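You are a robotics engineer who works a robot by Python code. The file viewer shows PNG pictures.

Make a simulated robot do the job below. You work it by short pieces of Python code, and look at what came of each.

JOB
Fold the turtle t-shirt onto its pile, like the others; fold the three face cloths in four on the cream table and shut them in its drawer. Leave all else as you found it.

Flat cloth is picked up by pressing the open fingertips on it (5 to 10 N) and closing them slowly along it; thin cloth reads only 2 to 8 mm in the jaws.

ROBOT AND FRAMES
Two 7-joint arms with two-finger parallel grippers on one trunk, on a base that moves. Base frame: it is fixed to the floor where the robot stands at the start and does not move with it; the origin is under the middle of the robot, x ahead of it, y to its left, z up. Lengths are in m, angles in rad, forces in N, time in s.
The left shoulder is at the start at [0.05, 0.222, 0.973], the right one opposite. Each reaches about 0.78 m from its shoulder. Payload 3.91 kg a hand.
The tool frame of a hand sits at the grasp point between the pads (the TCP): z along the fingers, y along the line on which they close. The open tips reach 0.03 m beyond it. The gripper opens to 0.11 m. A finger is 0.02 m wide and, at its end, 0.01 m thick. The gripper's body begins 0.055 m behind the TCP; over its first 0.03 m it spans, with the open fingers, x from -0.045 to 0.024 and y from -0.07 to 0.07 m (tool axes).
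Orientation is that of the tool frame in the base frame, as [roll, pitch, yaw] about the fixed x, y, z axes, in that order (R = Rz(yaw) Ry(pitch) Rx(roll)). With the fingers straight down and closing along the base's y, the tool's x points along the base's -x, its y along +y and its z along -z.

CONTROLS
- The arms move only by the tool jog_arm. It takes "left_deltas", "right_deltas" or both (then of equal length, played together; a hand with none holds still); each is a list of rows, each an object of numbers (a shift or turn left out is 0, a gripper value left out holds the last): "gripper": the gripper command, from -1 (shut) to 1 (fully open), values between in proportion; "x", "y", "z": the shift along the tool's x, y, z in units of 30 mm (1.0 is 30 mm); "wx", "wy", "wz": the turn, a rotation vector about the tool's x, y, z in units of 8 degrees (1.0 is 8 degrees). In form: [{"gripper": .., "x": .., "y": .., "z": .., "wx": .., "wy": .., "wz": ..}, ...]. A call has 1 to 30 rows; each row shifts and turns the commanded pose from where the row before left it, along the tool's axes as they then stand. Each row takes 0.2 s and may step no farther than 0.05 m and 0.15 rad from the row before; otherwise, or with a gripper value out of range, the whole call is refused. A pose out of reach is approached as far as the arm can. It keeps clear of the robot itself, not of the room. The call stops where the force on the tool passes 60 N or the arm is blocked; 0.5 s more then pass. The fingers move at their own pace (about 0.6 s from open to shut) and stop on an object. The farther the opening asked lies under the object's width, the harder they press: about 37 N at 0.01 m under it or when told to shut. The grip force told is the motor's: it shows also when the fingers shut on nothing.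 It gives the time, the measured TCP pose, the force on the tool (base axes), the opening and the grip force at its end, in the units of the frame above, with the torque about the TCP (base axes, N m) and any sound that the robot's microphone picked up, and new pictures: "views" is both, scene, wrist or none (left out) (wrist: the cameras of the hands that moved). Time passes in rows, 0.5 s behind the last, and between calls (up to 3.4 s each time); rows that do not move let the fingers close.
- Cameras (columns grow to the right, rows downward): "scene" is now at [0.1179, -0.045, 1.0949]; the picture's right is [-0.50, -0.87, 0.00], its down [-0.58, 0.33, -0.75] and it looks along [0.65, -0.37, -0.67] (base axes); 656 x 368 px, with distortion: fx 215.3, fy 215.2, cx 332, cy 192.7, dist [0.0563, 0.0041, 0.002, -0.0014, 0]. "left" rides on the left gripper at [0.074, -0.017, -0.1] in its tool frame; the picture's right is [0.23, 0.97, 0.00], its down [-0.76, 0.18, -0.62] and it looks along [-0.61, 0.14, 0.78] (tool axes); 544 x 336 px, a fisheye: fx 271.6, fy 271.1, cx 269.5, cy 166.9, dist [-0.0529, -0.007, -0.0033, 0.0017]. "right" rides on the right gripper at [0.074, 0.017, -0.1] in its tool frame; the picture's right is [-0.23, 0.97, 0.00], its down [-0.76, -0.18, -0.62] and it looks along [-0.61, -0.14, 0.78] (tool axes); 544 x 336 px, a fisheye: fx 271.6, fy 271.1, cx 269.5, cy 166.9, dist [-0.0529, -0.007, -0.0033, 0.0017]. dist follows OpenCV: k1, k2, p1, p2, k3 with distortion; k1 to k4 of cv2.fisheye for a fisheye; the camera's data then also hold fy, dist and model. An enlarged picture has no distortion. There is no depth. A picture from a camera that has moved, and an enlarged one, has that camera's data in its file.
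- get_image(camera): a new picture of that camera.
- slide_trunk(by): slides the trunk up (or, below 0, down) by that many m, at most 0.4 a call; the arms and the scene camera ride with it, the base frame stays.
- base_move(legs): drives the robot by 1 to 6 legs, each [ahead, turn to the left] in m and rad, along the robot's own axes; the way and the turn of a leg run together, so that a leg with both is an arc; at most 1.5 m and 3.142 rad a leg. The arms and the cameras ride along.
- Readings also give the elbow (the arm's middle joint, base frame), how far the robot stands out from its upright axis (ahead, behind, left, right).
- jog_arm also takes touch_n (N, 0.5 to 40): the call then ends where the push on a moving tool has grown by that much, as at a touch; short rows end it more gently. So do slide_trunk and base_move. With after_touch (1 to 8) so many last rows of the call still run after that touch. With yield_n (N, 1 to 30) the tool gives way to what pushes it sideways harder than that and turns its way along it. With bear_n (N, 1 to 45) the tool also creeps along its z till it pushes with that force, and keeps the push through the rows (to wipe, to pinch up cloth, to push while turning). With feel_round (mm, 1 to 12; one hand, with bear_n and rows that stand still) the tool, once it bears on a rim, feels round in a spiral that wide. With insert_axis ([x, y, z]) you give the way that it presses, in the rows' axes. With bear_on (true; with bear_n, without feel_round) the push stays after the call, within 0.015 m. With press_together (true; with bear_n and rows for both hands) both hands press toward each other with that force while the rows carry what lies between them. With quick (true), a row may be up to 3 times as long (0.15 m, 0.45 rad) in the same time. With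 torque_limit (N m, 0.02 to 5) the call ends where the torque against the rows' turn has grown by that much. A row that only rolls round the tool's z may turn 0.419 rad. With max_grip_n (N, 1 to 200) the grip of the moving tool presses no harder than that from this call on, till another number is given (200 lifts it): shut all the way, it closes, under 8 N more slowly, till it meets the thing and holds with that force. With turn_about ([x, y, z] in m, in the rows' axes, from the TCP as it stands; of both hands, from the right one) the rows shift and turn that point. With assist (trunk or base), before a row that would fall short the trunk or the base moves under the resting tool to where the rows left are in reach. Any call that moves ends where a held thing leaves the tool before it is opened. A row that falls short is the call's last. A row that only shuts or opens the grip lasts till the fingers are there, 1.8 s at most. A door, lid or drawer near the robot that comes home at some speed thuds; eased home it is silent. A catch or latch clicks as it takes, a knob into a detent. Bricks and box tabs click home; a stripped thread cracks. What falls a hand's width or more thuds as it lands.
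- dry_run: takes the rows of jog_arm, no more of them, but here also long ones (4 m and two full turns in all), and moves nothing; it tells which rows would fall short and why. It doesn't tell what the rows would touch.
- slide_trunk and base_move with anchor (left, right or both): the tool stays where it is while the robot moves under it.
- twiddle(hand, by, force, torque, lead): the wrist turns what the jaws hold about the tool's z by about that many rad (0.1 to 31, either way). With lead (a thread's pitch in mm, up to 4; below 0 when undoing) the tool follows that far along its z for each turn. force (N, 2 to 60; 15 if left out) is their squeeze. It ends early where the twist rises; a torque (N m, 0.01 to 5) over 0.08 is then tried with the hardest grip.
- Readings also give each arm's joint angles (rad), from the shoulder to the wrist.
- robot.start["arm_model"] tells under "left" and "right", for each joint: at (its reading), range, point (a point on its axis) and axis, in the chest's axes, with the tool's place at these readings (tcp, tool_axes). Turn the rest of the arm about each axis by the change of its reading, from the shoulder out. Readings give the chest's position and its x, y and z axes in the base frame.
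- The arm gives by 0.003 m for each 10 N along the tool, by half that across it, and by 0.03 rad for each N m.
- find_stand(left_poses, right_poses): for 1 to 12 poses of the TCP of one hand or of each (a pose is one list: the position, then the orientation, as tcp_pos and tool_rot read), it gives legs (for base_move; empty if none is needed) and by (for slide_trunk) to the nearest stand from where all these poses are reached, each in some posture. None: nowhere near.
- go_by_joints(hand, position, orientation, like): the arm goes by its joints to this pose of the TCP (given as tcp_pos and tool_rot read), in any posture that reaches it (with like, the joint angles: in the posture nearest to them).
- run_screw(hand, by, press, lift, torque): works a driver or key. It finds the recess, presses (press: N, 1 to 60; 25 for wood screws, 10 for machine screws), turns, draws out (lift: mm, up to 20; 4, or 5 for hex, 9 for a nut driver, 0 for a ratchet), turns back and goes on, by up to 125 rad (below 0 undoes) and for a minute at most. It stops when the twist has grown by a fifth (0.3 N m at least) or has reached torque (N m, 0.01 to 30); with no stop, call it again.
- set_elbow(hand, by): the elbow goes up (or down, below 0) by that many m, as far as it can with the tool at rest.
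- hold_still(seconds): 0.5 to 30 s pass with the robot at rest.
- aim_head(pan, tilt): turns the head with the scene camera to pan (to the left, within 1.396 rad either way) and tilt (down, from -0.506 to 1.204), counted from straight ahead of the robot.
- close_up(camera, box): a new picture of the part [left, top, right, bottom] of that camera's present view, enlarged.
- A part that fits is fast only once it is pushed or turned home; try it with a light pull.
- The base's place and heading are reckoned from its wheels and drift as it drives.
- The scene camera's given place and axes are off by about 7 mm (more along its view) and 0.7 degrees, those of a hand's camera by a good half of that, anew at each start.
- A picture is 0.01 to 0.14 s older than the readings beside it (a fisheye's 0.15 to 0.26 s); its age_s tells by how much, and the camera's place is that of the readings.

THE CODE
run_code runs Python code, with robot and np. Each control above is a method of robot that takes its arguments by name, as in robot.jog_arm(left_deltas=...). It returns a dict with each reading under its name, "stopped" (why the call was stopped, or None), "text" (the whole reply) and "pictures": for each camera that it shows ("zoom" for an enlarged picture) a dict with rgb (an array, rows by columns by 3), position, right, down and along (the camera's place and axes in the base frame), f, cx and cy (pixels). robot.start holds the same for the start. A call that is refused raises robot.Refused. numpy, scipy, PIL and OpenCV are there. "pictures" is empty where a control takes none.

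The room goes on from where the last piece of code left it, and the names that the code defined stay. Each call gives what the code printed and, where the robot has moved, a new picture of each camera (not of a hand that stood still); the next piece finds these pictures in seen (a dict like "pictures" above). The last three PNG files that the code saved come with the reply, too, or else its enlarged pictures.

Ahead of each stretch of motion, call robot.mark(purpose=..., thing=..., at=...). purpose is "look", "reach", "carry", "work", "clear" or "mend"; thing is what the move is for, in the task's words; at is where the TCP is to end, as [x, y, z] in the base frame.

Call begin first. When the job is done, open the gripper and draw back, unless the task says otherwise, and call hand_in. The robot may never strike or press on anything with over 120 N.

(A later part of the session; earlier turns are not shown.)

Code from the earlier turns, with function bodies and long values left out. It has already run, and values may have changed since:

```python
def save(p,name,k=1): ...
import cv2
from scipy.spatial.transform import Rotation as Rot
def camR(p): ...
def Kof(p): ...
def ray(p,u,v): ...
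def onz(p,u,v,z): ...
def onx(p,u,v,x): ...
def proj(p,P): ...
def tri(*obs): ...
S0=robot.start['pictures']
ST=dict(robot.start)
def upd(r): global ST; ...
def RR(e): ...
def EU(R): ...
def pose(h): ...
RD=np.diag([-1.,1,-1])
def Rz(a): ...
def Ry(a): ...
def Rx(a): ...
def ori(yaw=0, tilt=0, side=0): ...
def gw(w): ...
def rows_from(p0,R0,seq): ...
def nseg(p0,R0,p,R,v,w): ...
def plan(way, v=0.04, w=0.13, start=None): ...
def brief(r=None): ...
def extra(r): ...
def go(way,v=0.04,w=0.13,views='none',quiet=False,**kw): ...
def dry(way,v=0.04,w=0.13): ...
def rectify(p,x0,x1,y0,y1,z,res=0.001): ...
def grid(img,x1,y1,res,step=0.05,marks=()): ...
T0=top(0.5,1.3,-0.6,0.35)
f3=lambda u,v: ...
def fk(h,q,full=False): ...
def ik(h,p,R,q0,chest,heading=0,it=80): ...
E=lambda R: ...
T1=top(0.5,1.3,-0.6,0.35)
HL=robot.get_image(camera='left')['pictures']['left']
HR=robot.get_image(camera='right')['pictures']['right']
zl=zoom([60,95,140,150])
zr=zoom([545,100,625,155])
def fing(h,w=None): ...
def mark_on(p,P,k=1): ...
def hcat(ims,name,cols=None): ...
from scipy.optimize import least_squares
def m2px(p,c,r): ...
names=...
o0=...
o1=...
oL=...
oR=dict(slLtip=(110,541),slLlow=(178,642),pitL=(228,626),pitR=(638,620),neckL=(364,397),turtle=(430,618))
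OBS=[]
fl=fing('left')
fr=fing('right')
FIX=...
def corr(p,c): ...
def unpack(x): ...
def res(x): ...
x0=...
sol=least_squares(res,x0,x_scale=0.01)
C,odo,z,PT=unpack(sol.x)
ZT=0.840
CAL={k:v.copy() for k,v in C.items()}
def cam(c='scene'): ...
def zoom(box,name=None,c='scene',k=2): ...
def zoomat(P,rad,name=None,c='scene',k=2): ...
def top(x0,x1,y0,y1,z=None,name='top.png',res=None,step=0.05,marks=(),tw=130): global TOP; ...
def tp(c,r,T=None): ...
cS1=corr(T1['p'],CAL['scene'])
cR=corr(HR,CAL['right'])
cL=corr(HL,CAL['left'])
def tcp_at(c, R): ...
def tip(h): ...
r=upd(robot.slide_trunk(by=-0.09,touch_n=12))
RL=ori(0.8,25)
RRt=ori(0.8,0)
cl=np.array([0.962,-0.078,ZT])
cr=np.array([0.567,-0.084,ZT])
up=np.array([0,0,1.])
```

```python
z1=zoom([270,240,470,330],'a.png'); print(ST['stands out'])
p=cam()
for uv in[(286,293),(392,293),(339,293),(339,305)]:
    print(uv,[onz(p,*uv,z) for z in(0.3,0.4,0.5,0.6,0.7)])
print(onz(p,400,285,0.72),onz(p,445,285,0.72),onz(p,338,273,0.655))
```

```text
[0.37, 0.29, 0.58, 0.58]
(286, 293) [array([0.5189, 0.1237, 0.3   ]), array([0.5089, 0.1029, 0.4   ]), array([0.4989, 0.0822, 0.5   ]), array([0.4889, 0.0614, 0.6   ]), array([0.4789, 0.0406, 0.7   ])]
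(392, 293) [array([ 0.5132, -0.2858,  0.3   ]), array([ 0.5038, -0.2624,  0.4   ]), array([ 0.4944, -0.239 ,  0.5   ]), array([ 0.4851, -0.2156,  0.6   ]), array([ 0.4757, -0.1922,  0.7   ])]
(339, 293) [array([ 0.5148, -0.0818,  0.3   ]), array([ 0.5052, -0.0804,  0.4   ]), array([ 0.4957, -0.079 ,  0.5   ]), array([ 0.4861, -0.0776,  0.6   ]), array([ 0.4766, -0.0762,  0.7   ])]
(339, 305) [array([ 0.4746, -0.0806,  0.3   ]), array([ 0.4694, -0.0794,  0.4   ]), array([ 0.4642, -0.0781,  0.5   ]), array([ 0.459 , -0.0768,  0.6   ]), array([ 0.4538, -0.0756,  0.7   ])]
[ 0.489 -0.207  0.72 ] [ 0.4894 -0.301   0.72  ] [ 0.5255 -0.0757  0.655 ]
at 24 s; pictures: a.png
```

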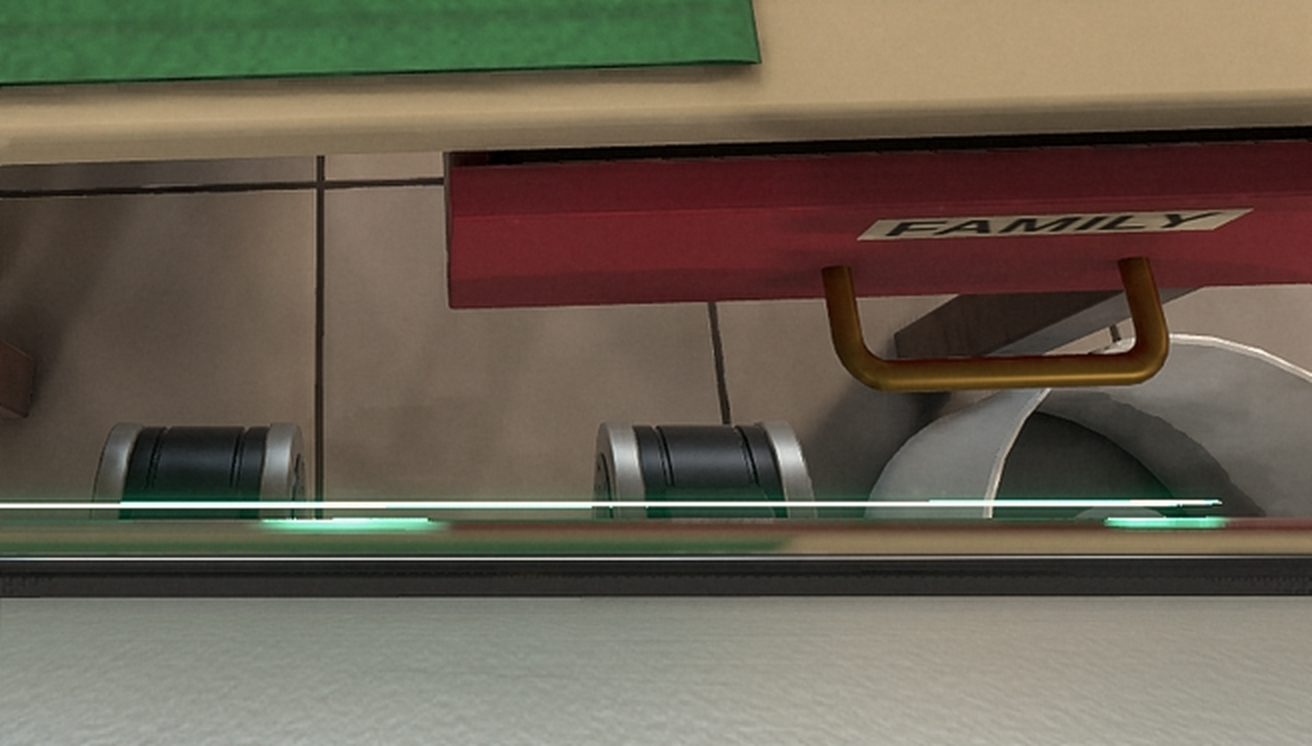

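```python
r=go({'left':[(tcp_at(cl+0.025*up,RL),RL,gw(0.042))],'right':[(tcp_at(cr+0.025*up,RRt),RRt,gw(0.042))]})
def look(pts=None,name='a.png',k=1.5):
    ims=[]
    for h in('left','right'):
        p=cam(h); P=list(fing(h))+([] if pts is None else list(pts.get(h,[]))); ims.append(mark_on(p,P,k))
    hcat(ims,name)
look({'left':[cl],'right':[cr]})
z1=zoomat(cl,0.07); z2=zoomat(cr,0.07); hcat([mark_on(z1,list(fing('left'))+[cl]),mark_on(z2,list(fing('right'))+[cr])],'b.png')
```

```text
> left joints allow a turn about the tool's z of: [3.84, -2.094]
  > right joints allow a turn about the tool's z of: [4.189, -1.745]
  > stops so far: 1
t=26.7 stop=None base=[0.3168, -0.0735, -0.01] trunk=[0.3164, -0.0724, 1.1337]
 left p=[0.9564, -0.0778, 0.8953] rot=[3.138, 0.434, -3.131] F=[-2.2, 3.5, 2.5] w=0.0424 gf=0.1 elbow=[0.665, 0.112, 1.111]
 right p=[0.5669, -0.0839, 0.8945] rot=[3.14, 0.0, -3.131] F=[-0.5, 0.8, -0.2] w=0.0416 gf=0.1 elbow=[0.648, -0.328, 1.217]
at 27 s; pictures: scene, right, left, a.png, b.png
```

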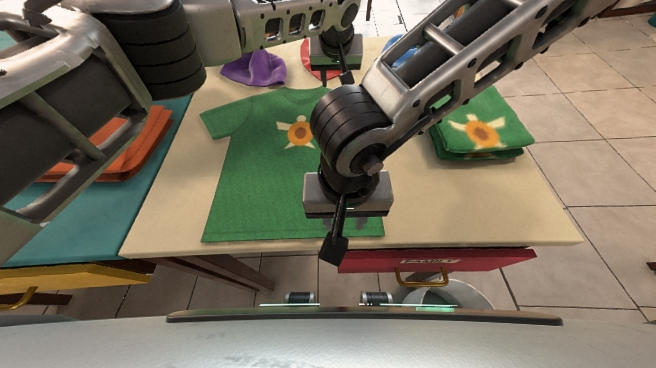

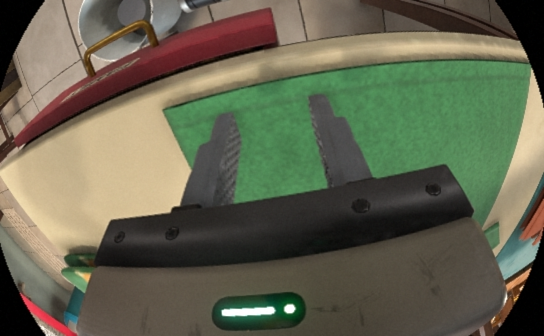

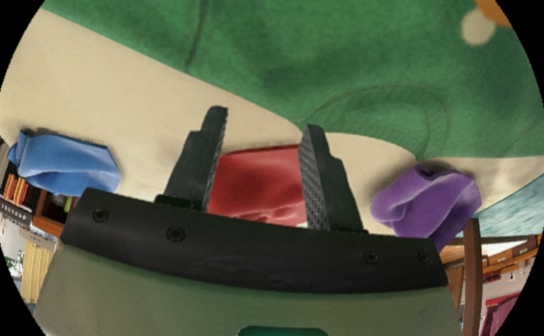

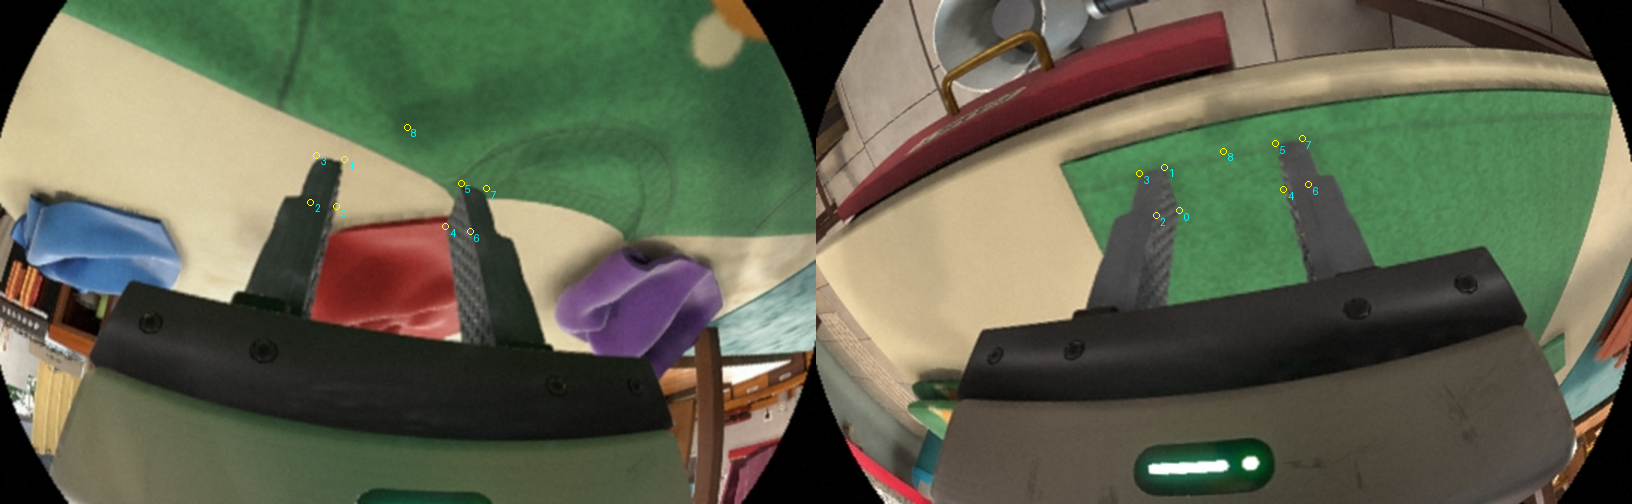

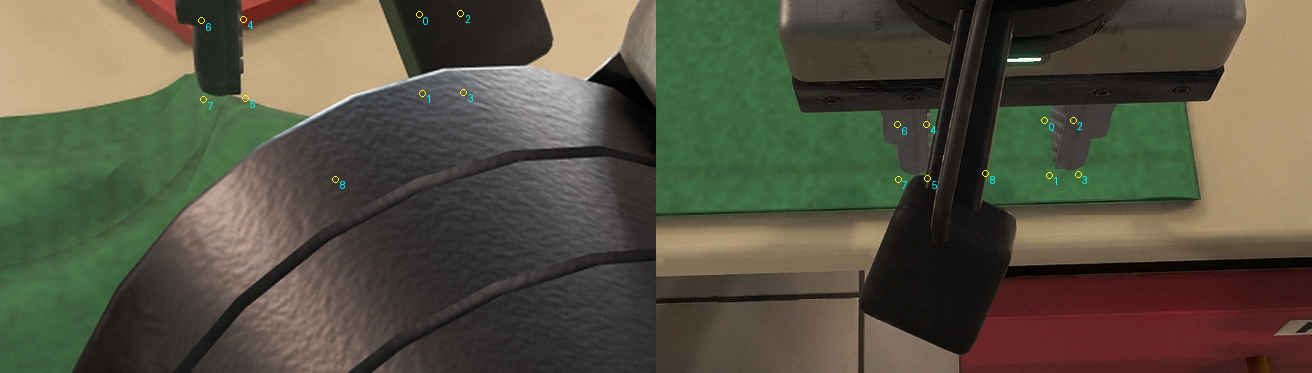

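```python
def low(h):
    p,R=pose(h); s=np.clip(-R[2,0]/0.15,-1,1); return p+R@np.array([0.008*s,0,0.03])
def closing(w0,step=0.005):
    ws=list(np.arange(w0-step,0.0125,-step)); return [{'gripper':gw(w)} for w in ws]+[{'gripper':-1.0},{},{}]
def pinch(hs,w0,f=7,step=0.005):
    rows=[{},{}]+closing(w0,step)
    r=upd(robot.jog_arm(**{h+'_deltas':rows for h in hs},bear_n=f)); extra(r); brief(r)
    for h in hs: print(h,'low',low(h))
    return r
r=go({'left':[(tcp_at(cl+0.006*up,RL),RL)],'right':[(tcp_at(cr+0.006*up,RRt),RRt)]},v=0.02)
r=pinch(['left','right'],0.042)
look()
```

```text
> left joints allow a turn about the tool's z of: [3.84, -2.094]
  > right joints allow a turn about the tool's z of: [4.189, -1.745]
  > stops so far: 1
t=27.4 stop=None base=[0.3168, -0.0736, -0.01] trunk=[0.3162, -0.0724, 1.1339]
 left p=[0.9566, -0.0775, 0.8761] rot=[3.138, 0.436, -3.131] F=[-0.3, 3.3, 2.6] w=0.0424 gf=0.0 elbow=[0.663, 0.109, 1.101]
 right p=[0.5667, -0.0838, 0.8756] rot=[3.138, 0.0, -3.131] F=[-2.6, 0.0, -0.1] w=0.0416 gf=0.1 elbow=[0.651, -0.321, 1.208]
  > left joints allow a turn about the tool's z of: [3.84, -2.094]
  > right joints allow a turn about the tool's z of: [4.189, -1.745]
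  > stops so far: 1
t=40.4 stop=None base=[0.3168, -0.0736, -0.01] trunk=[0.3156, -0.0725, 1.1339]
 left p=[0.9602, -0.0784, 0.8731] rot=[-3.133, 0.449, -3.124] F=[-1.1, 2.7, 7.3] w=0.0032 gf=36.5 elbow=[0.662, 0.105, 1.097]
 right p=[0.5667, -0.0835, 0.8721] rot=[-3.14, 0.004, -3.128] F=[-1.1, -0.9, 6.3] w=0.0035 gf=23.2 elbow=[0.652, -0.319, 1.205]
left low [ 0.966  -0.0786  0.8426]
right low [ 0.5666 -0.0835  0.8421]
at 40 s; pictures: scene, right, left, a.png
```

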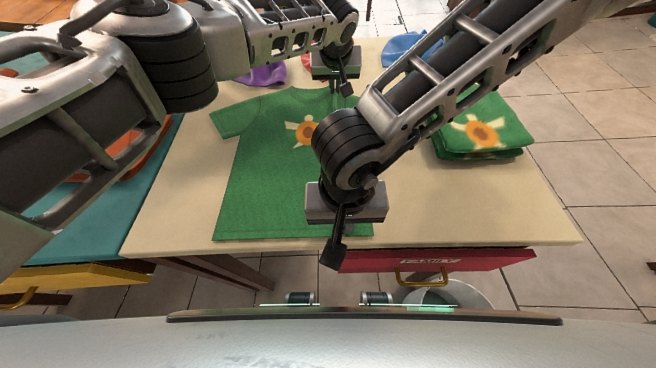

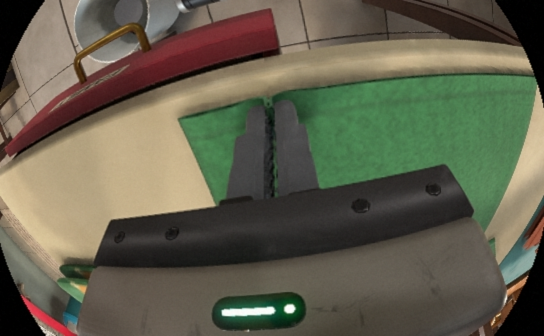

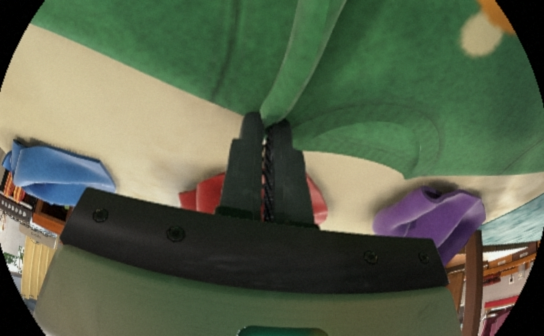

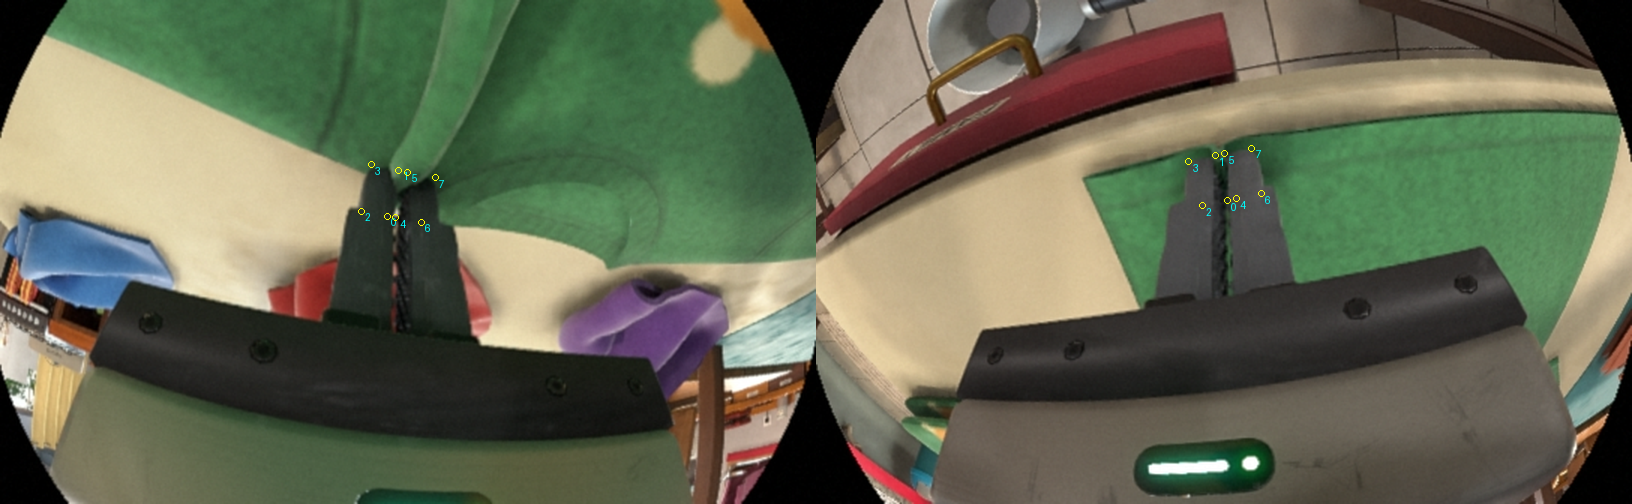

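```python
a0=low('left'); b0=low('right'); M0=(a0+b0)/2; print(np.linalg.norm(a0-b0),M0)
REL={h:(pose(h)[0]-M0,pose(h)[1]) for h in('left','right')}
def bar(M,psi=0,phi=0,stretch=0.0):
    Q=Rz(psi)@Rx(phi); out={}
    for h,s in(('left',1),('right',-1)):
        out[h]=(np.array(M,float)+Q@(REL[h][0]+[s*stretch/2,0,0]),Q@REL[h][1])
    return out
def barway(L): 
    W={'left':[],'right':[]}
    for a in L:
        o=bar(*a)
        for h in W: W[h].append(o[h])
    return W
full=[([0.766,-0.075,0.93],0,0,0.002),([0.775,-0.055,1.03],15,-5,0.002),([0.80,-0.04,1.12],40,-15,0.002),([0.86,-0.03,1.18],70,-28,0.002),([0.955,-0.03,1.195],90,-40,0.002)]
dry(barway(full),v=0.1,w=0.3)
dry(barway(full+[([0.965,-0.03,1.17],90,-40,0.002),([0.625,-0.03,0.855],90,-15,0.002)]),v=0.1,w=0.3)
robot.mark(purpose='work',thing='turtle t-shirt: turn it over by its first side fold',at=[0.62,0.17,0.88])
r=go(barway(full[:1]),v=0.025)
look()
```

```text
0.3994422518125619 [ 0.7663 -0.0811  0.8424]
9 right hand would fall short: row 7, 8, 9 (row 7: joint 7 at its end (1 is at the shoulder); short by 0.048 m and 0.175 rad; another posture of the arm reaches the last pose; with assist the robot looks for a place from which the rows are in reach)
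15 left hand would fall short: row 14, 15 (row 14: joint 6, 7 at its end (1 is at the shoulder); short by 0.008 m and 0.0 rad; another posture of the arm reaches the last pose; with assist the robot looks for a place from which the rows are in reach)
right hand would fall short: row 7, 8, 9, 10, 11, 12, 13, 14, 15 (row 7: joint 7 at its end (1 is at the shoulder); short by 0.048 m and 0.175 rad; another posture of the arm reaches the last pose; with assist the robot looks for a place from which the rows are in reach)
  > left joints allow a turn about the tool's z of: [3.84, -2.094]
  > right joints allow a turn about the tool's z of: [4.538, -1.745]
  > stops so far: 1
t=41.7 stop=None base=[0.3168, -0.0736, -0.01] trunk=[0.3166, -0.0725, 1.1338]
 left p=[0.9617, -0.0728, 0.9571] rot=[-3.135, 0.442, -3.124] F=[-1.2, 1.9, 1.4] w=0.0030 gf=37.2 elbow=[0.666, 0.121, 1.138]
 right p=[0.566, -0.0779, 0.9581] rot=[-3.14, 0.002, -3.128] F=[0.1, 2.9, -0.9] w=0.0035 gf=23.5 elbow=[0.635, -0.3391, 1.249]
at 42 s; pictures: scene, right, left, a.png
```

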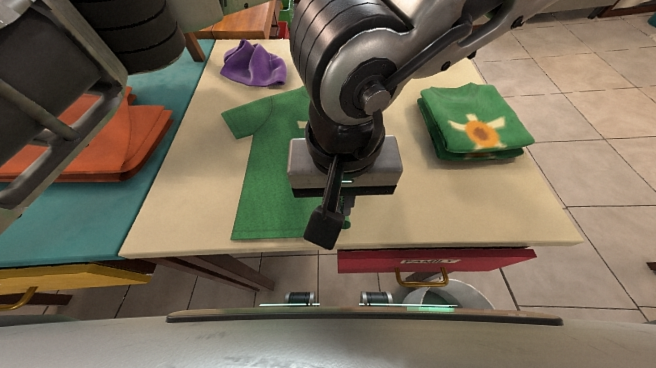

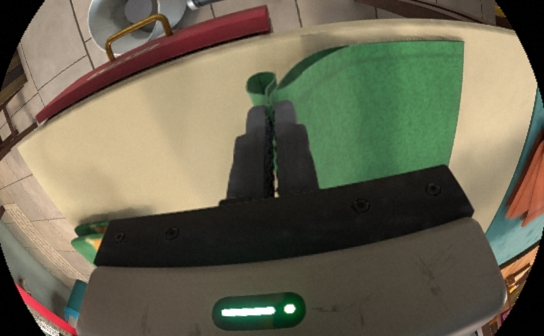

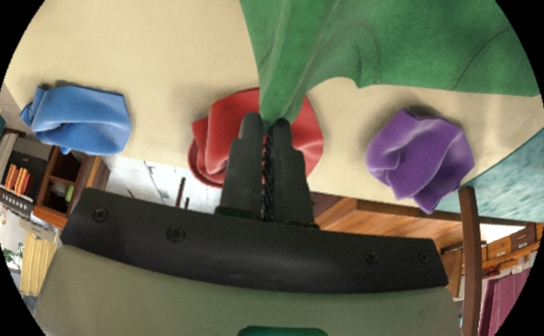

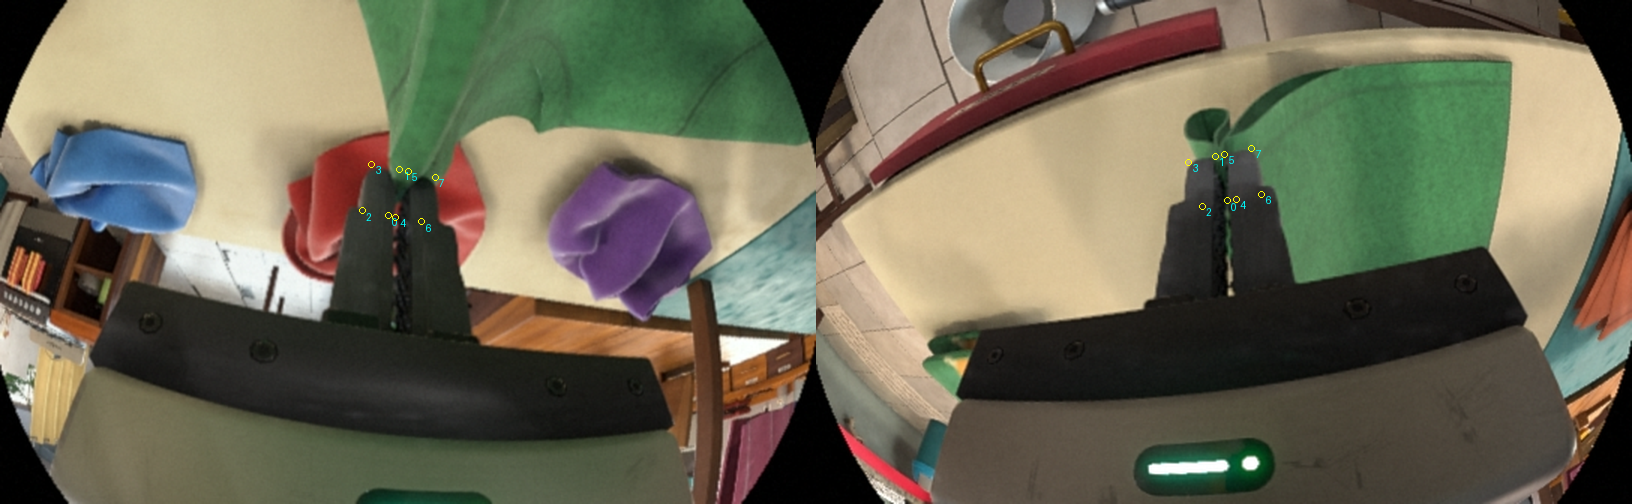

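```python
z1=zoom([210,40,360,133],c='right'); z2=zoom([200,50,350,143],c='left')
hcat([mark_on(z1,[[0,0,0]],1.4),mark_on(z2,[[0,0,0]],1.4)],'a.png')
print(ST['left_joint angles'],ST['right_joint angles'])
def simq(way,v=0.05,w=0.15,dz=0,show=True,q0=None):
    rows,seq=plan(way,v,w); ch=np.array(ST['chest position'])+[0,0,dz]; hd=ST['robot x, y, heading'][2]; worst=0
    for h in seq:
        q=np.array(q0[h] if q0 else ST[h+'_joint angles'])
        for i,(p,R,g) in enumerate(seq[h]):
            q,e=ik(h,p,R,q,ch,hd); worst=max(worst,e)
            if show and(i%3==0 or i==len(seq[h])-1): print(h,i,np.round(q,2),round(e,4))
    return worst
simq(barway(full[1:]+[([0.965,-0.03,1.17],90,-40,0.002),([0.625,-0.03,0.855],90,-15,0.002)]))
```

```text
[1.59, -0.014, -1.642, 0.778, 1.304, -1.236, 0.883] [1.99, 0.199, -1.833, 2.215, -1.33, 1.197, -1.253]
left 0 [ 1.65  0.06 -1.62  0.86  1.32 -1.29  0.96] 0.0001
left 3 [ 1.8   0.25 -1.56  1.    1.36 -1.44  1.19] 0.0
left 6 [ 1.91  0.41 -1.53  1.1   1.36 -1.55  1.46] 0.0
left 9 [ 1.99  0.53 -1.53  1.26  1.28 -1.64  1.88] 0.0
left 12 [ 2.02  0.52 -1.56  1.25  1.17 -1.68  2.18] 0.0
left 15 [ 1.98  0.47 -1.61  1.2   1.06 -1.65  2.39] 0.0
left 18 [ 1.89  0.7  -1.62  1.76  1.13 -1.8   2.67] 0.0
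left 21 [ 1.76  0.84 -1.68  2.15  1.17 -1.86  2.93] 0.0
left 24 [ 1.18  0.97 -1.4   2.41  0.93 -1.99  2.96] 0.0201
left 25 [ 1.01  0.97 -1.38  2.41  0.84 -1.99  2.96] 0.0285
right 0 [ 2.05  0.25 -1.76  2.21 -1.22  1.29 -1.4 ] 0.0
right 3 [ 2.16  0.37 -1.6   2.1  -1.04  1.58 -1.84] 0.0
right 6 [ 2.22  0.46 -1.53  1.97 -1.09  1.83 -2.36] 0.0
right 9 [ 2.05  0.53 -1.35  1.83 -1.46  1.99 -2.83] 0.0923
right 12 [ 2.9   0.2  -2.55  1.94 -1.59  0.57 -2.83] 0.1413
right 15 [ 2.52  0.29 -2.55  1.77 -2.02  0.61 -2.83] 0.1349
right 18 [ 2.56  0.33 -2.55  2.06 -1.9   0.69 -2.83] 0.0961
right 21 [ 2.52  0.37 -2.55  2.28 -1.85  0.72 -2.83] 0.052
right 24 [ 2.33  0.5  -2.55  2.43 -1.89  0.79 -2.87] 0.0
right 25 [ 2.2   0.46 -2.55  2.43 -1.98  0.8  -2.78] 0.0148
at 42 s; pictures: a.png
```

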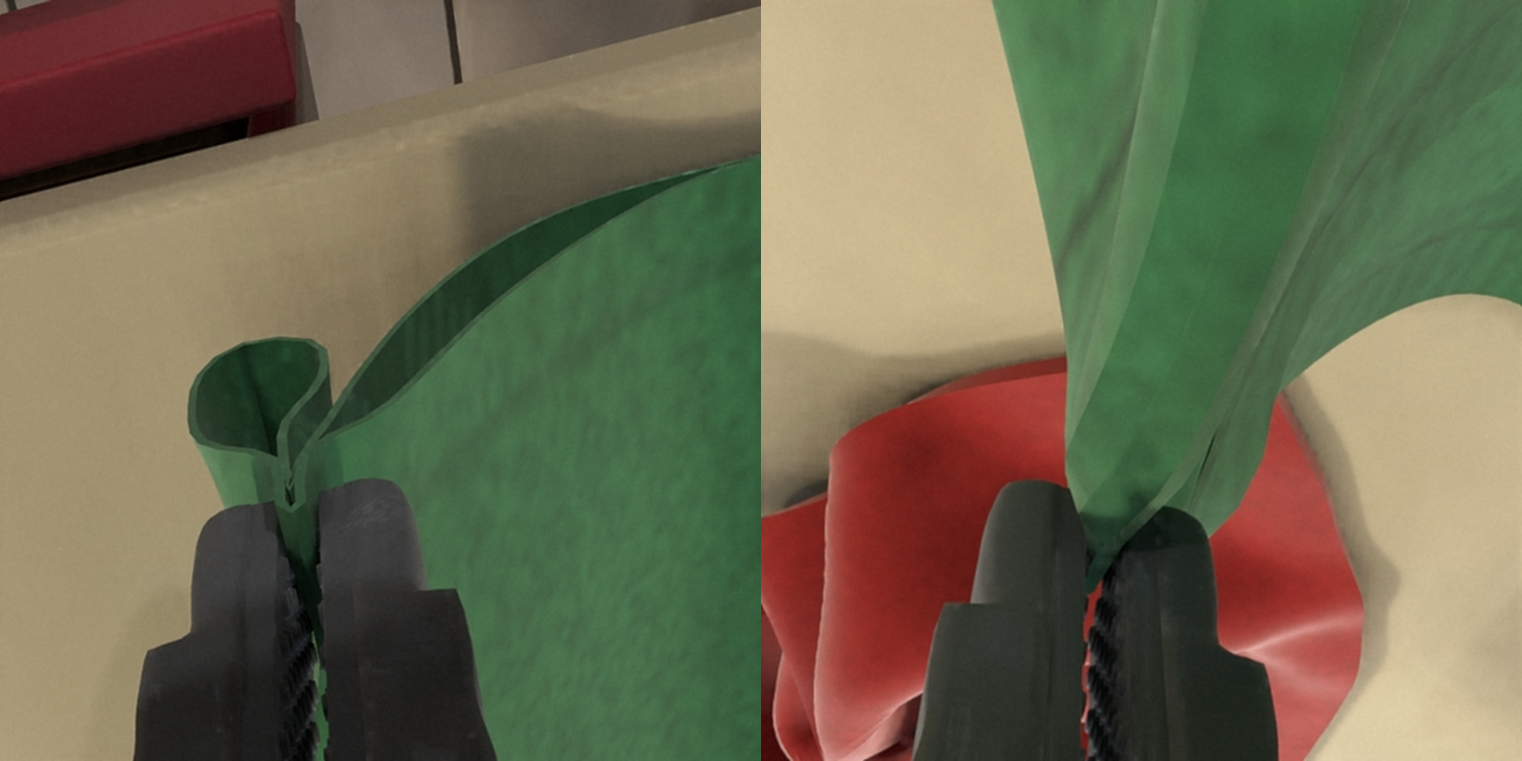

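```python
LOWREL={h:pose(h)[1].T@(low(h)-pose(h)[0]) for h in('left','right')}
Lbar=0.402
def hp(h,c,yaw,tilt,lean):
    R=Rz(yaw)@Rx(-lean)@Ry(-tilt)@RD
    return (np.array(c,float)-R@LOWREL[h],R)
def bw(L):
    W={'left':[],'right':[]}
    for M,psi,(yl,tl,ll),(yr,tr,lr) in L:
        u=Rz(psi)@[1,0,0]; M=np.array(M,float)
        W['left'].append(hp('left',M+u*Lbar/2,yl,tl,ll)); W['right'].append(hp('right',M-u*Lbar/2,yr,tr,lr))
    return W
path1=[([0.775,-0.06,1.02],14,(14,25,0),(12,0,0)),([0.79,-0.045,1.10],32,(32,25,8),(24,0,5)),([0.82,-0.035,1.16],52,(52,25,18),(30,0,8)),([0.87,-0.028,1.19],72,(72,25,30),(27,10,10)),([0.95,-0.025,1.195],90,(85,22,38),(22,25,10))]
path2=[([0.968,-0.025,1.175],90,(85,22,38),(22,25,10)),([0.85,-0.025,1.065],90,(85,22,30),(33,12,8)),([0.73,-0.025,0.953],90,(85,20,18),(52,4,4)),([0.625,-0.025,0.855],90,(84,15,5),(68,0,0))]
simq(bw(path1+path2))
dry(bw(path1+path2),v=0.07,w=0.25)
```

```text
left 0 [ 1.65  0.02 -1.63  0.8   1.32 -1.31  0.93] 0.0
left 3 [ 1.8   0.14 -1.59  0.86  1.36 -1.48  1.09] 0.0
left 6 [ 1.91  0.33 -1.54  0.99  1.37 -1.58  1.37] 0.0
left 9 [ 2.    0.48 -1.53  1.14  1.32 -1.64  1.73] 0.0
left 12 [ 2.03  0.55 -1.54  1.24  1.22 -1.65  2.07] 0.0
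left 15 [ 1.98  0.51 -1.57  1.17  1.14 -1.57  2.21] 0.0
left 18 [ 1.91  0.75 -1.59  1.69  1.18 -1.69  2.47] 0.0
left 21 [ 1.82  0.9  -1.63  2.05  1.23 -1.74  2.66] 0.0
left 24 [ 1.67  1.02 -1.72  2.31  1.24 -1.71  2.81] 0.0
left 26 [ 1.53  1.09 -1.82  2.43  1.18 -1.63  2.86] 0.0
right 0 [ 2.04  0.27 -1.77  2.22 -1.24  1.26 -1.38] 0.0
right 3 [ 2.14  0.44 -1.6   2.14 -1.03  1.51 -1.77] 0.0
right 6 [ 2.2   0.51 -1.54  1.91 -1.    1.78 -2.17] 0.0
right 9 [ 2.2   0.5  -1.55  1.58 -1.16  1.91 -2.54] 0.0
right 12 [ 2.15  0.41 -1.59  1.19 -1.41  1.77 -2.84] 0.0
right 15 [ 2.09  0.32 -1.76  0.9  -1.43  1.44 -2.93] 0.0267
right 18 [ 1.93  0.51 -1.57  1.34 -1.52  1.6  -2.87] 0.0
right 21 [ 1.83  0.69 -1.61  1.76 -1.5   1.56 -2.83] 0.0
right 24 [ 1.7   0.81 -1.69  2.11 -1.57  1.47 -2.85] 0.0
right 26 [ 1.57  0.84 -1.81  2.3  -1.73  1.4  -2.86] 0.0
20 right hand would fall short: row 10, 11 (row 10: joint 7 at its end (1 is at the shoulder); short by 0.01 m and 0.017 rad; another posture of the arm reaches the last pose; with assist the robot looks for a place from which the rows are in reach)
at 42 s; pictures: scene
```

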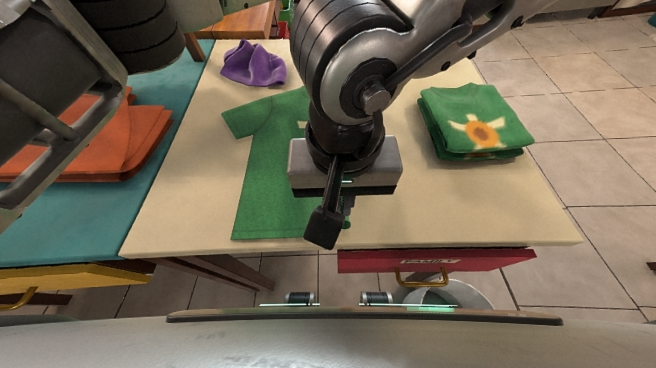

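```python
path1[3]=([0.87,-0.028,1.19],72,(72,25,30),(22,12,8)); path1[4]=([0.95,-0.025,1.195],90,(85,22,38),(10,28,5))
path2[0]=([0.968,-0.025,1.175],90,(85,22,38),(8,28,5)); path2[1]=([0.85,-0.025,1.065],90,(85,22,30),(30,14,6))
d=dry(bw(path1+path2),v=0.07,w=0.25)
if 'every row' in d['text']:
    r=go(bw(path1),v=0.03,w=0.1)
    p=cam(); save(p,'a.png',2.5)
```

```text
20 every row is in reach
  > left joints allow a turn about the tool's z of: [5.236, -0.873]
  > right joints allow a turn about the tool's z of: [5.76, -0.175]
  > stops so far: 1
t=47.1 stop=None base=[0.3168, -0.0736, -0.01] trunk=[0.3163, -0.0725, 1.1346]
 left p=[0.9313, 0.1729, 1.2204] rot=[-2.443, 0.3, -1.415] F=[-1.8, -1.2, 1.8] w=0.0030 gf=36.4 elbow=[0.609, 0.281, 1.254]
 right p=[0.9374, -0.2238, 1.2193] rot=[-3.04, 0.483, -2.911] F=[-2.5, 3.2, 1.5] w=0.0038 gf=23.7 elbow=[0.613, -0.359, 1.285]
at 47 s; pictures: scene, right, left, a.png
```

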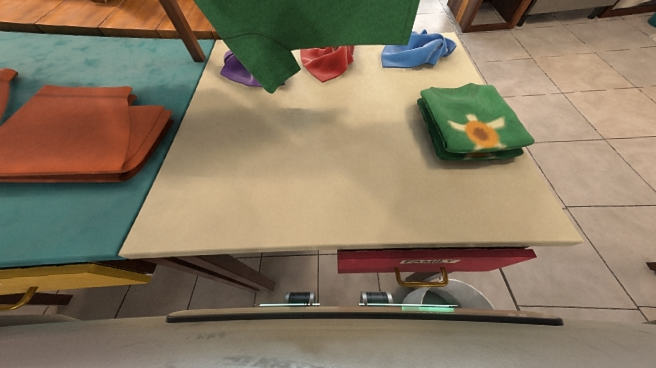

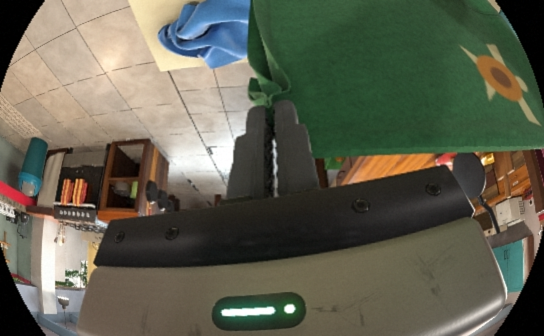

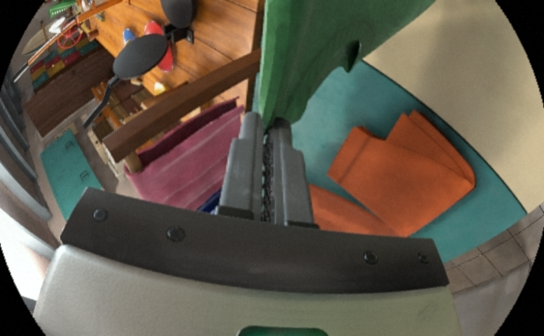

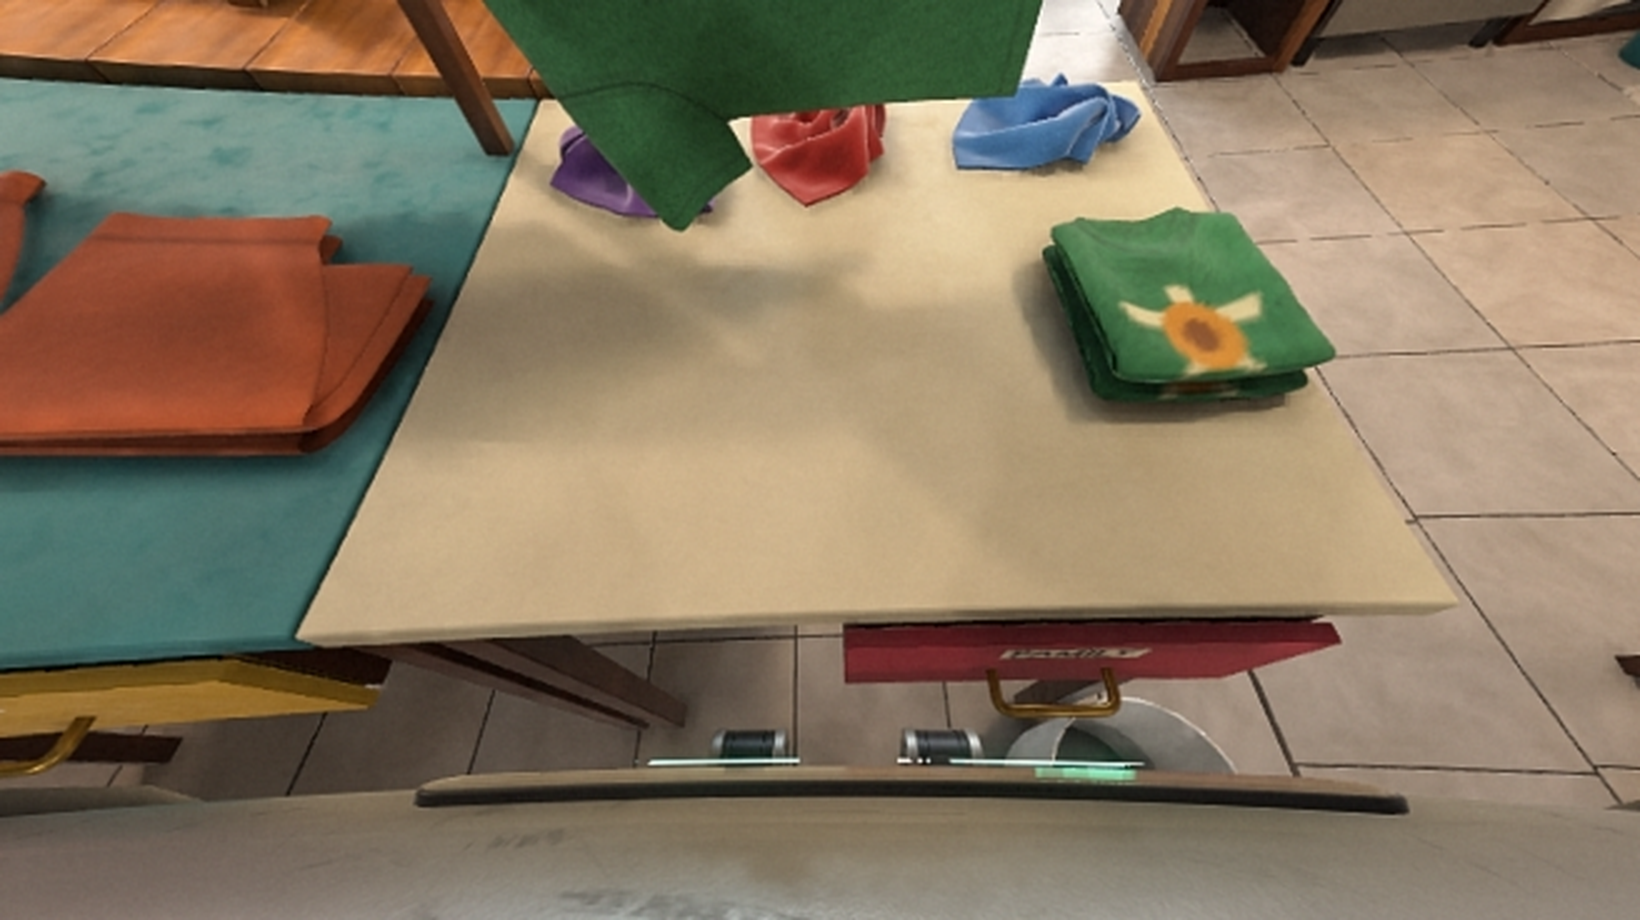

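```python
p=cam(); tipp=onx(p,272,92,0.955); print(tipp,onx(p,406,38,0.955),low('left'),low('right'))
h0=1.195-(tipp[2]-ZT); print('touch at',h0)
path2=[([0.962,-0.025,h0+0.012],90,(85,22,38),(8,28,5)),([0.85,-0.025,h0-0.10],90,(85,22,30),(30,14,6)),([0.735,-0.025,h0-0.212],90,(85,20,18),(52,4,4))]
d=dry(bw(path2),v=0.07,w=0.25)
if 'every row' in d['text'] and abs(h0-1.17)<0.025:
    r=go(bw(path2),v=0.025,w=0.1)
    top(0.52,1.1,-0.4,0.32)
```

```text
[0.955  0.0909 0.8574] [ 0.955  -0.2317  0.9752] [0.9505 0.1751 1.1961] [ 0.9447 -0.2252  1.1892]
touch at 1.1776108333435515
7 every row is in reach
  > left joints allow a turn about the tool's z of: [5.76, -0.175]
  > right joints allow a turn about the tool's z of: [6.109, 0.0]
  > stops so far: 1
t=52.8 stop=None base=[0.3168, -0.0735, -0.01] trunk=[0.3162, -0.0724, 1.1335]
 left p=[0.7238, 0.1751, 0.995] rot=[-2.805, 0.337, -1.541] F=[-0.5, 1.9, 1.2] w=0.0030 gf=37.2 elbow=[0.553, 0.3811, 1.172]
 right p=[0.7322, -0.2252, 0.9958] rot=[-3.074, 0.073, -2.239] F=[0.4, 2.4, 0.0] w=0.0035 gf=23.1 elbow=[0.582, -0.484, 1.209]
top: x=1.1000-row*0.000580, y=0.3200-col*0.000580
at 56 s; pictures: scene, right, left, top.png
```

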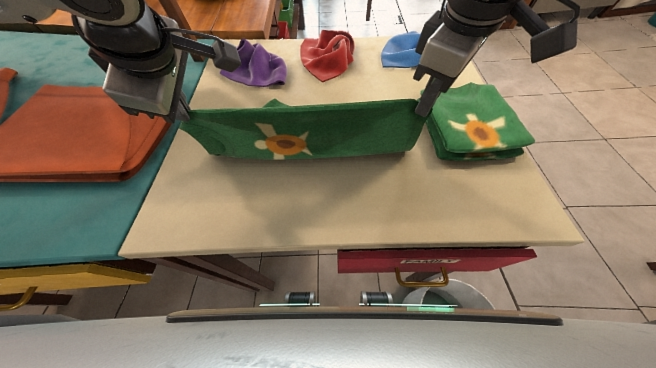

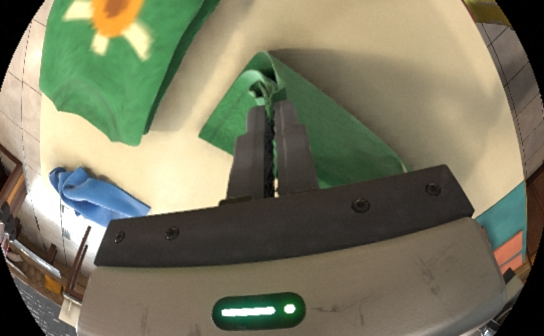

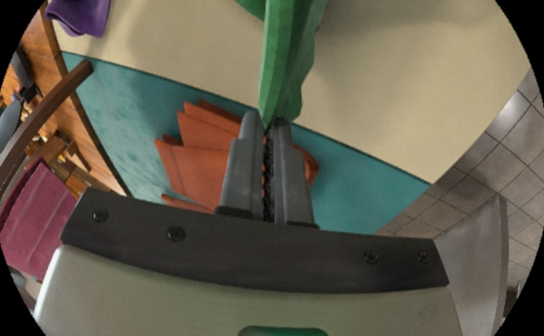

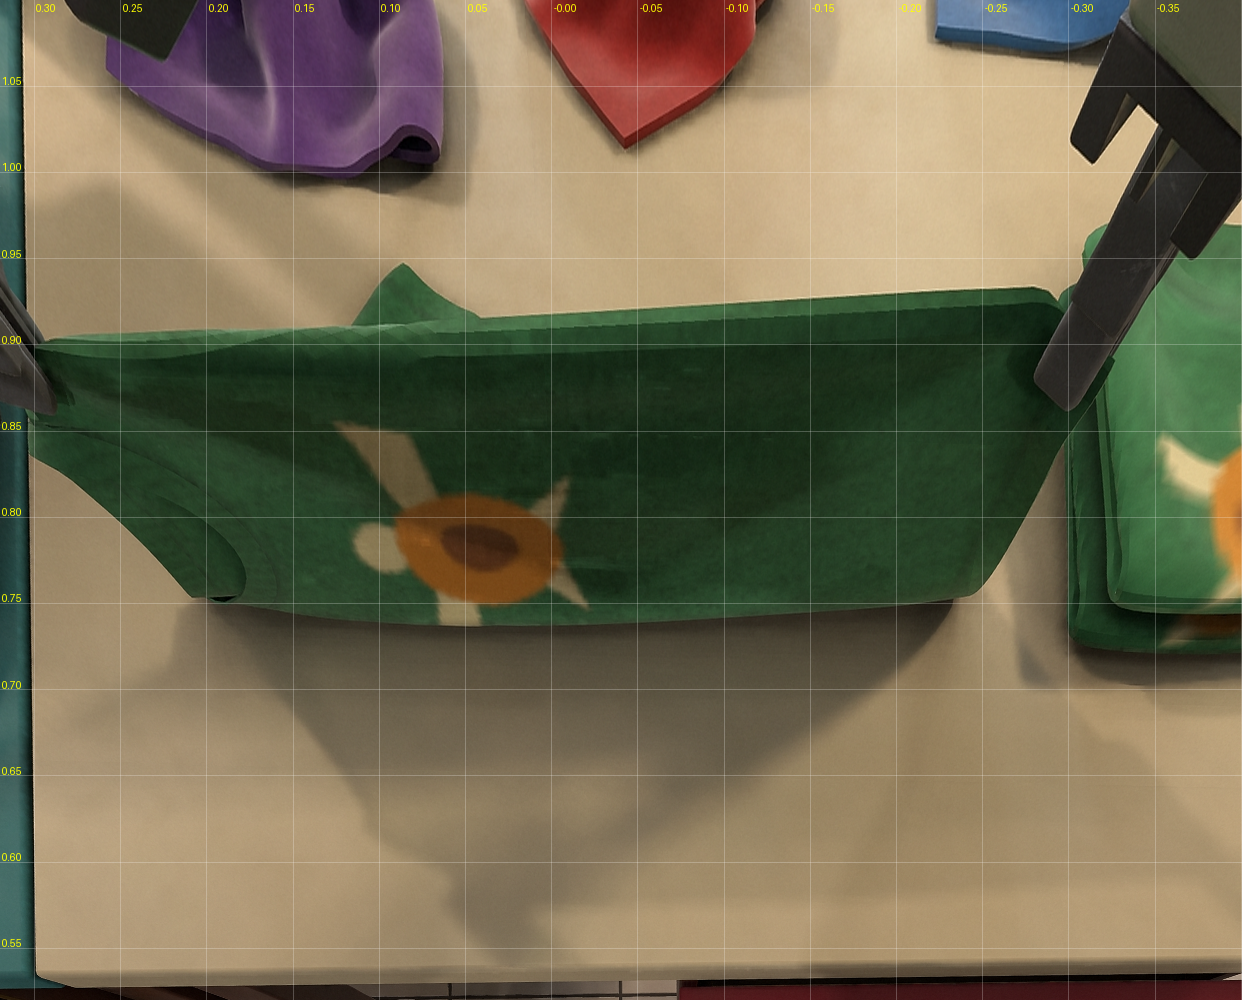

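```python
path3=[([0.66,-0.025,0.895],90,(85,17,10),(62,0,2)),([0.615,-0.025,0.856],90,(84,15,5),(68,0,0))]
d=dry(bw(path3),v=0.03,w=0.2)
if 'every row' in d['text']:
    r=go(bw(path3),v=0.022,w=0.1)
    top(0.52,1.1,-0.4,0.32)
```

```text
6 every row is in reach
  > left joints allow a turn about the tool's z of: [5.934, -0.175]
  > right joints allow a turn about the tool's z of: [5.76, -0.175]
  > stops so far: 1
t=59.1 stop=None base=[0.3168, -0.0736, -0.01] trunk=[0.3163, -0.0725, 1.1334]
 left p=[0.6121, 0.1753, 0.8879] rot=[-3.054, 0.26, -1.653] F=[0.4, 1.3, 0.9] w=0.0030 gf=36.8 elbow=[0.525, 0.403, 1.128]
 right p=[0.6151, -0.2259, 0.8865] rot=[3.138, -0.002, -1.95] F=[-2.5, 2.2, -1.3] w=0.0035 gf=23.0 elbow=[0.579, -0.499, 1.162]
top: x=1.1000-row*0.000580, y=0.3200-col*0.000580
at 59 s; pictures: scene, right, left, top.png
```

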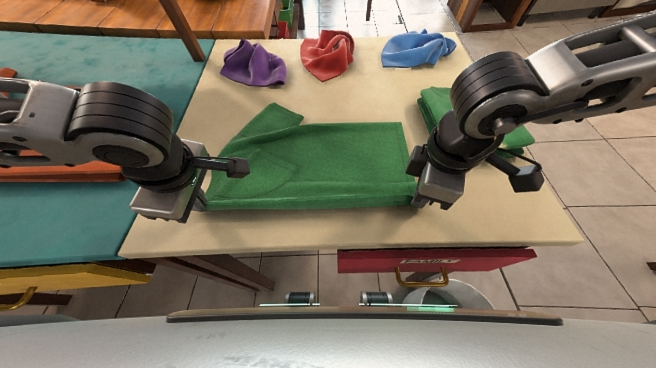

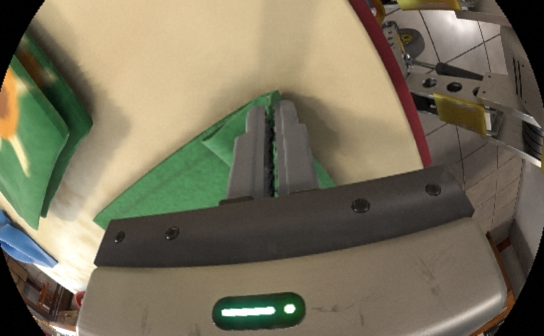

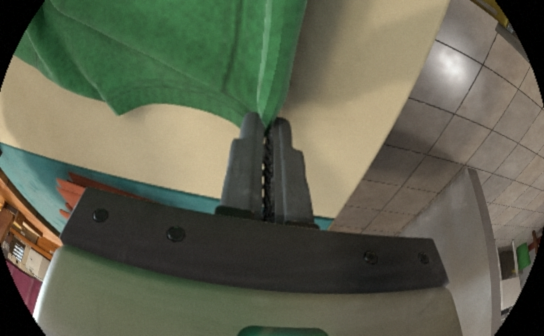

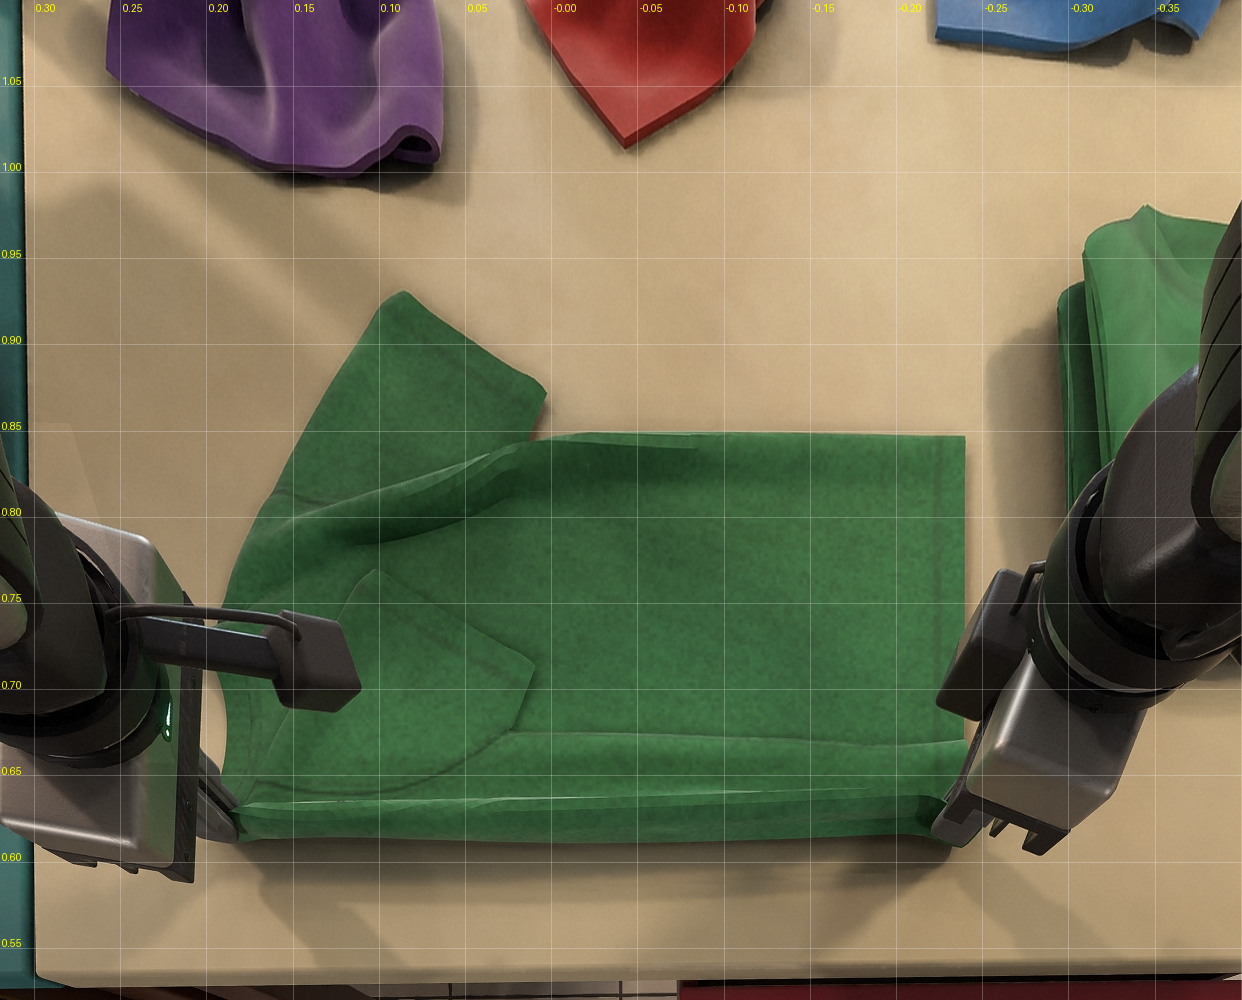

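```python
r=go(bw([([0.607,-0.025,0.848],90,(84,15,5),(68,0,0))]),v=0.02,quiet=True)
robot.mark(purpose='clear',thing='turtle t-shirt, first crease',at=[0.61,0.175,0.93])
def opn(hs,w,n=3):
    return upd(robot.jog_arm(**{h+'_deltas':[{'gripper':gw(w)}]+[{}]*(n-1) for h in hs}))
r=opn(['left','right'],0.026,2)
pl,Rl=pose('left'); pr,Rr=pose('right')
robot.mark(purpose='reach',thing='turtle t-shirt, far sleeve and hem corner',at=[0.89,0.06,0.90])
W={'left':[(pl+[0,0.005,0.05],Rl),([0.80,0.13,0.985],ori(90),gw(0.036))],'right':[(pr+[0,-0.003,0.05],Rr),([0.77,-0.235,0.985],ori(-45),gw(0.036))]}
d=dry(W,v=0.04,w=0.14)
if 'every row' in d['text']:
    r=go(W,v=[0.025,0.04],w=0.14); top(0.52,1.1,-0.4,0.32)
```

```text
> left joints allow a turn about the tool's z of: [5.934, -0.175]
  > right joints allow a turn about the tool's z of: [5.76, -0.175]
  > stops so far: 1
17 left hand would fall short: row 2 (row 2: joint 4 at its end (1 is at the shoulder); short by 0.009 m and 0.0 rad; another posture of the arm reaches the last pose; with assist the robot looks for a place from which the rows are in reach)
at 61 s; pictures: scene, right, left
```

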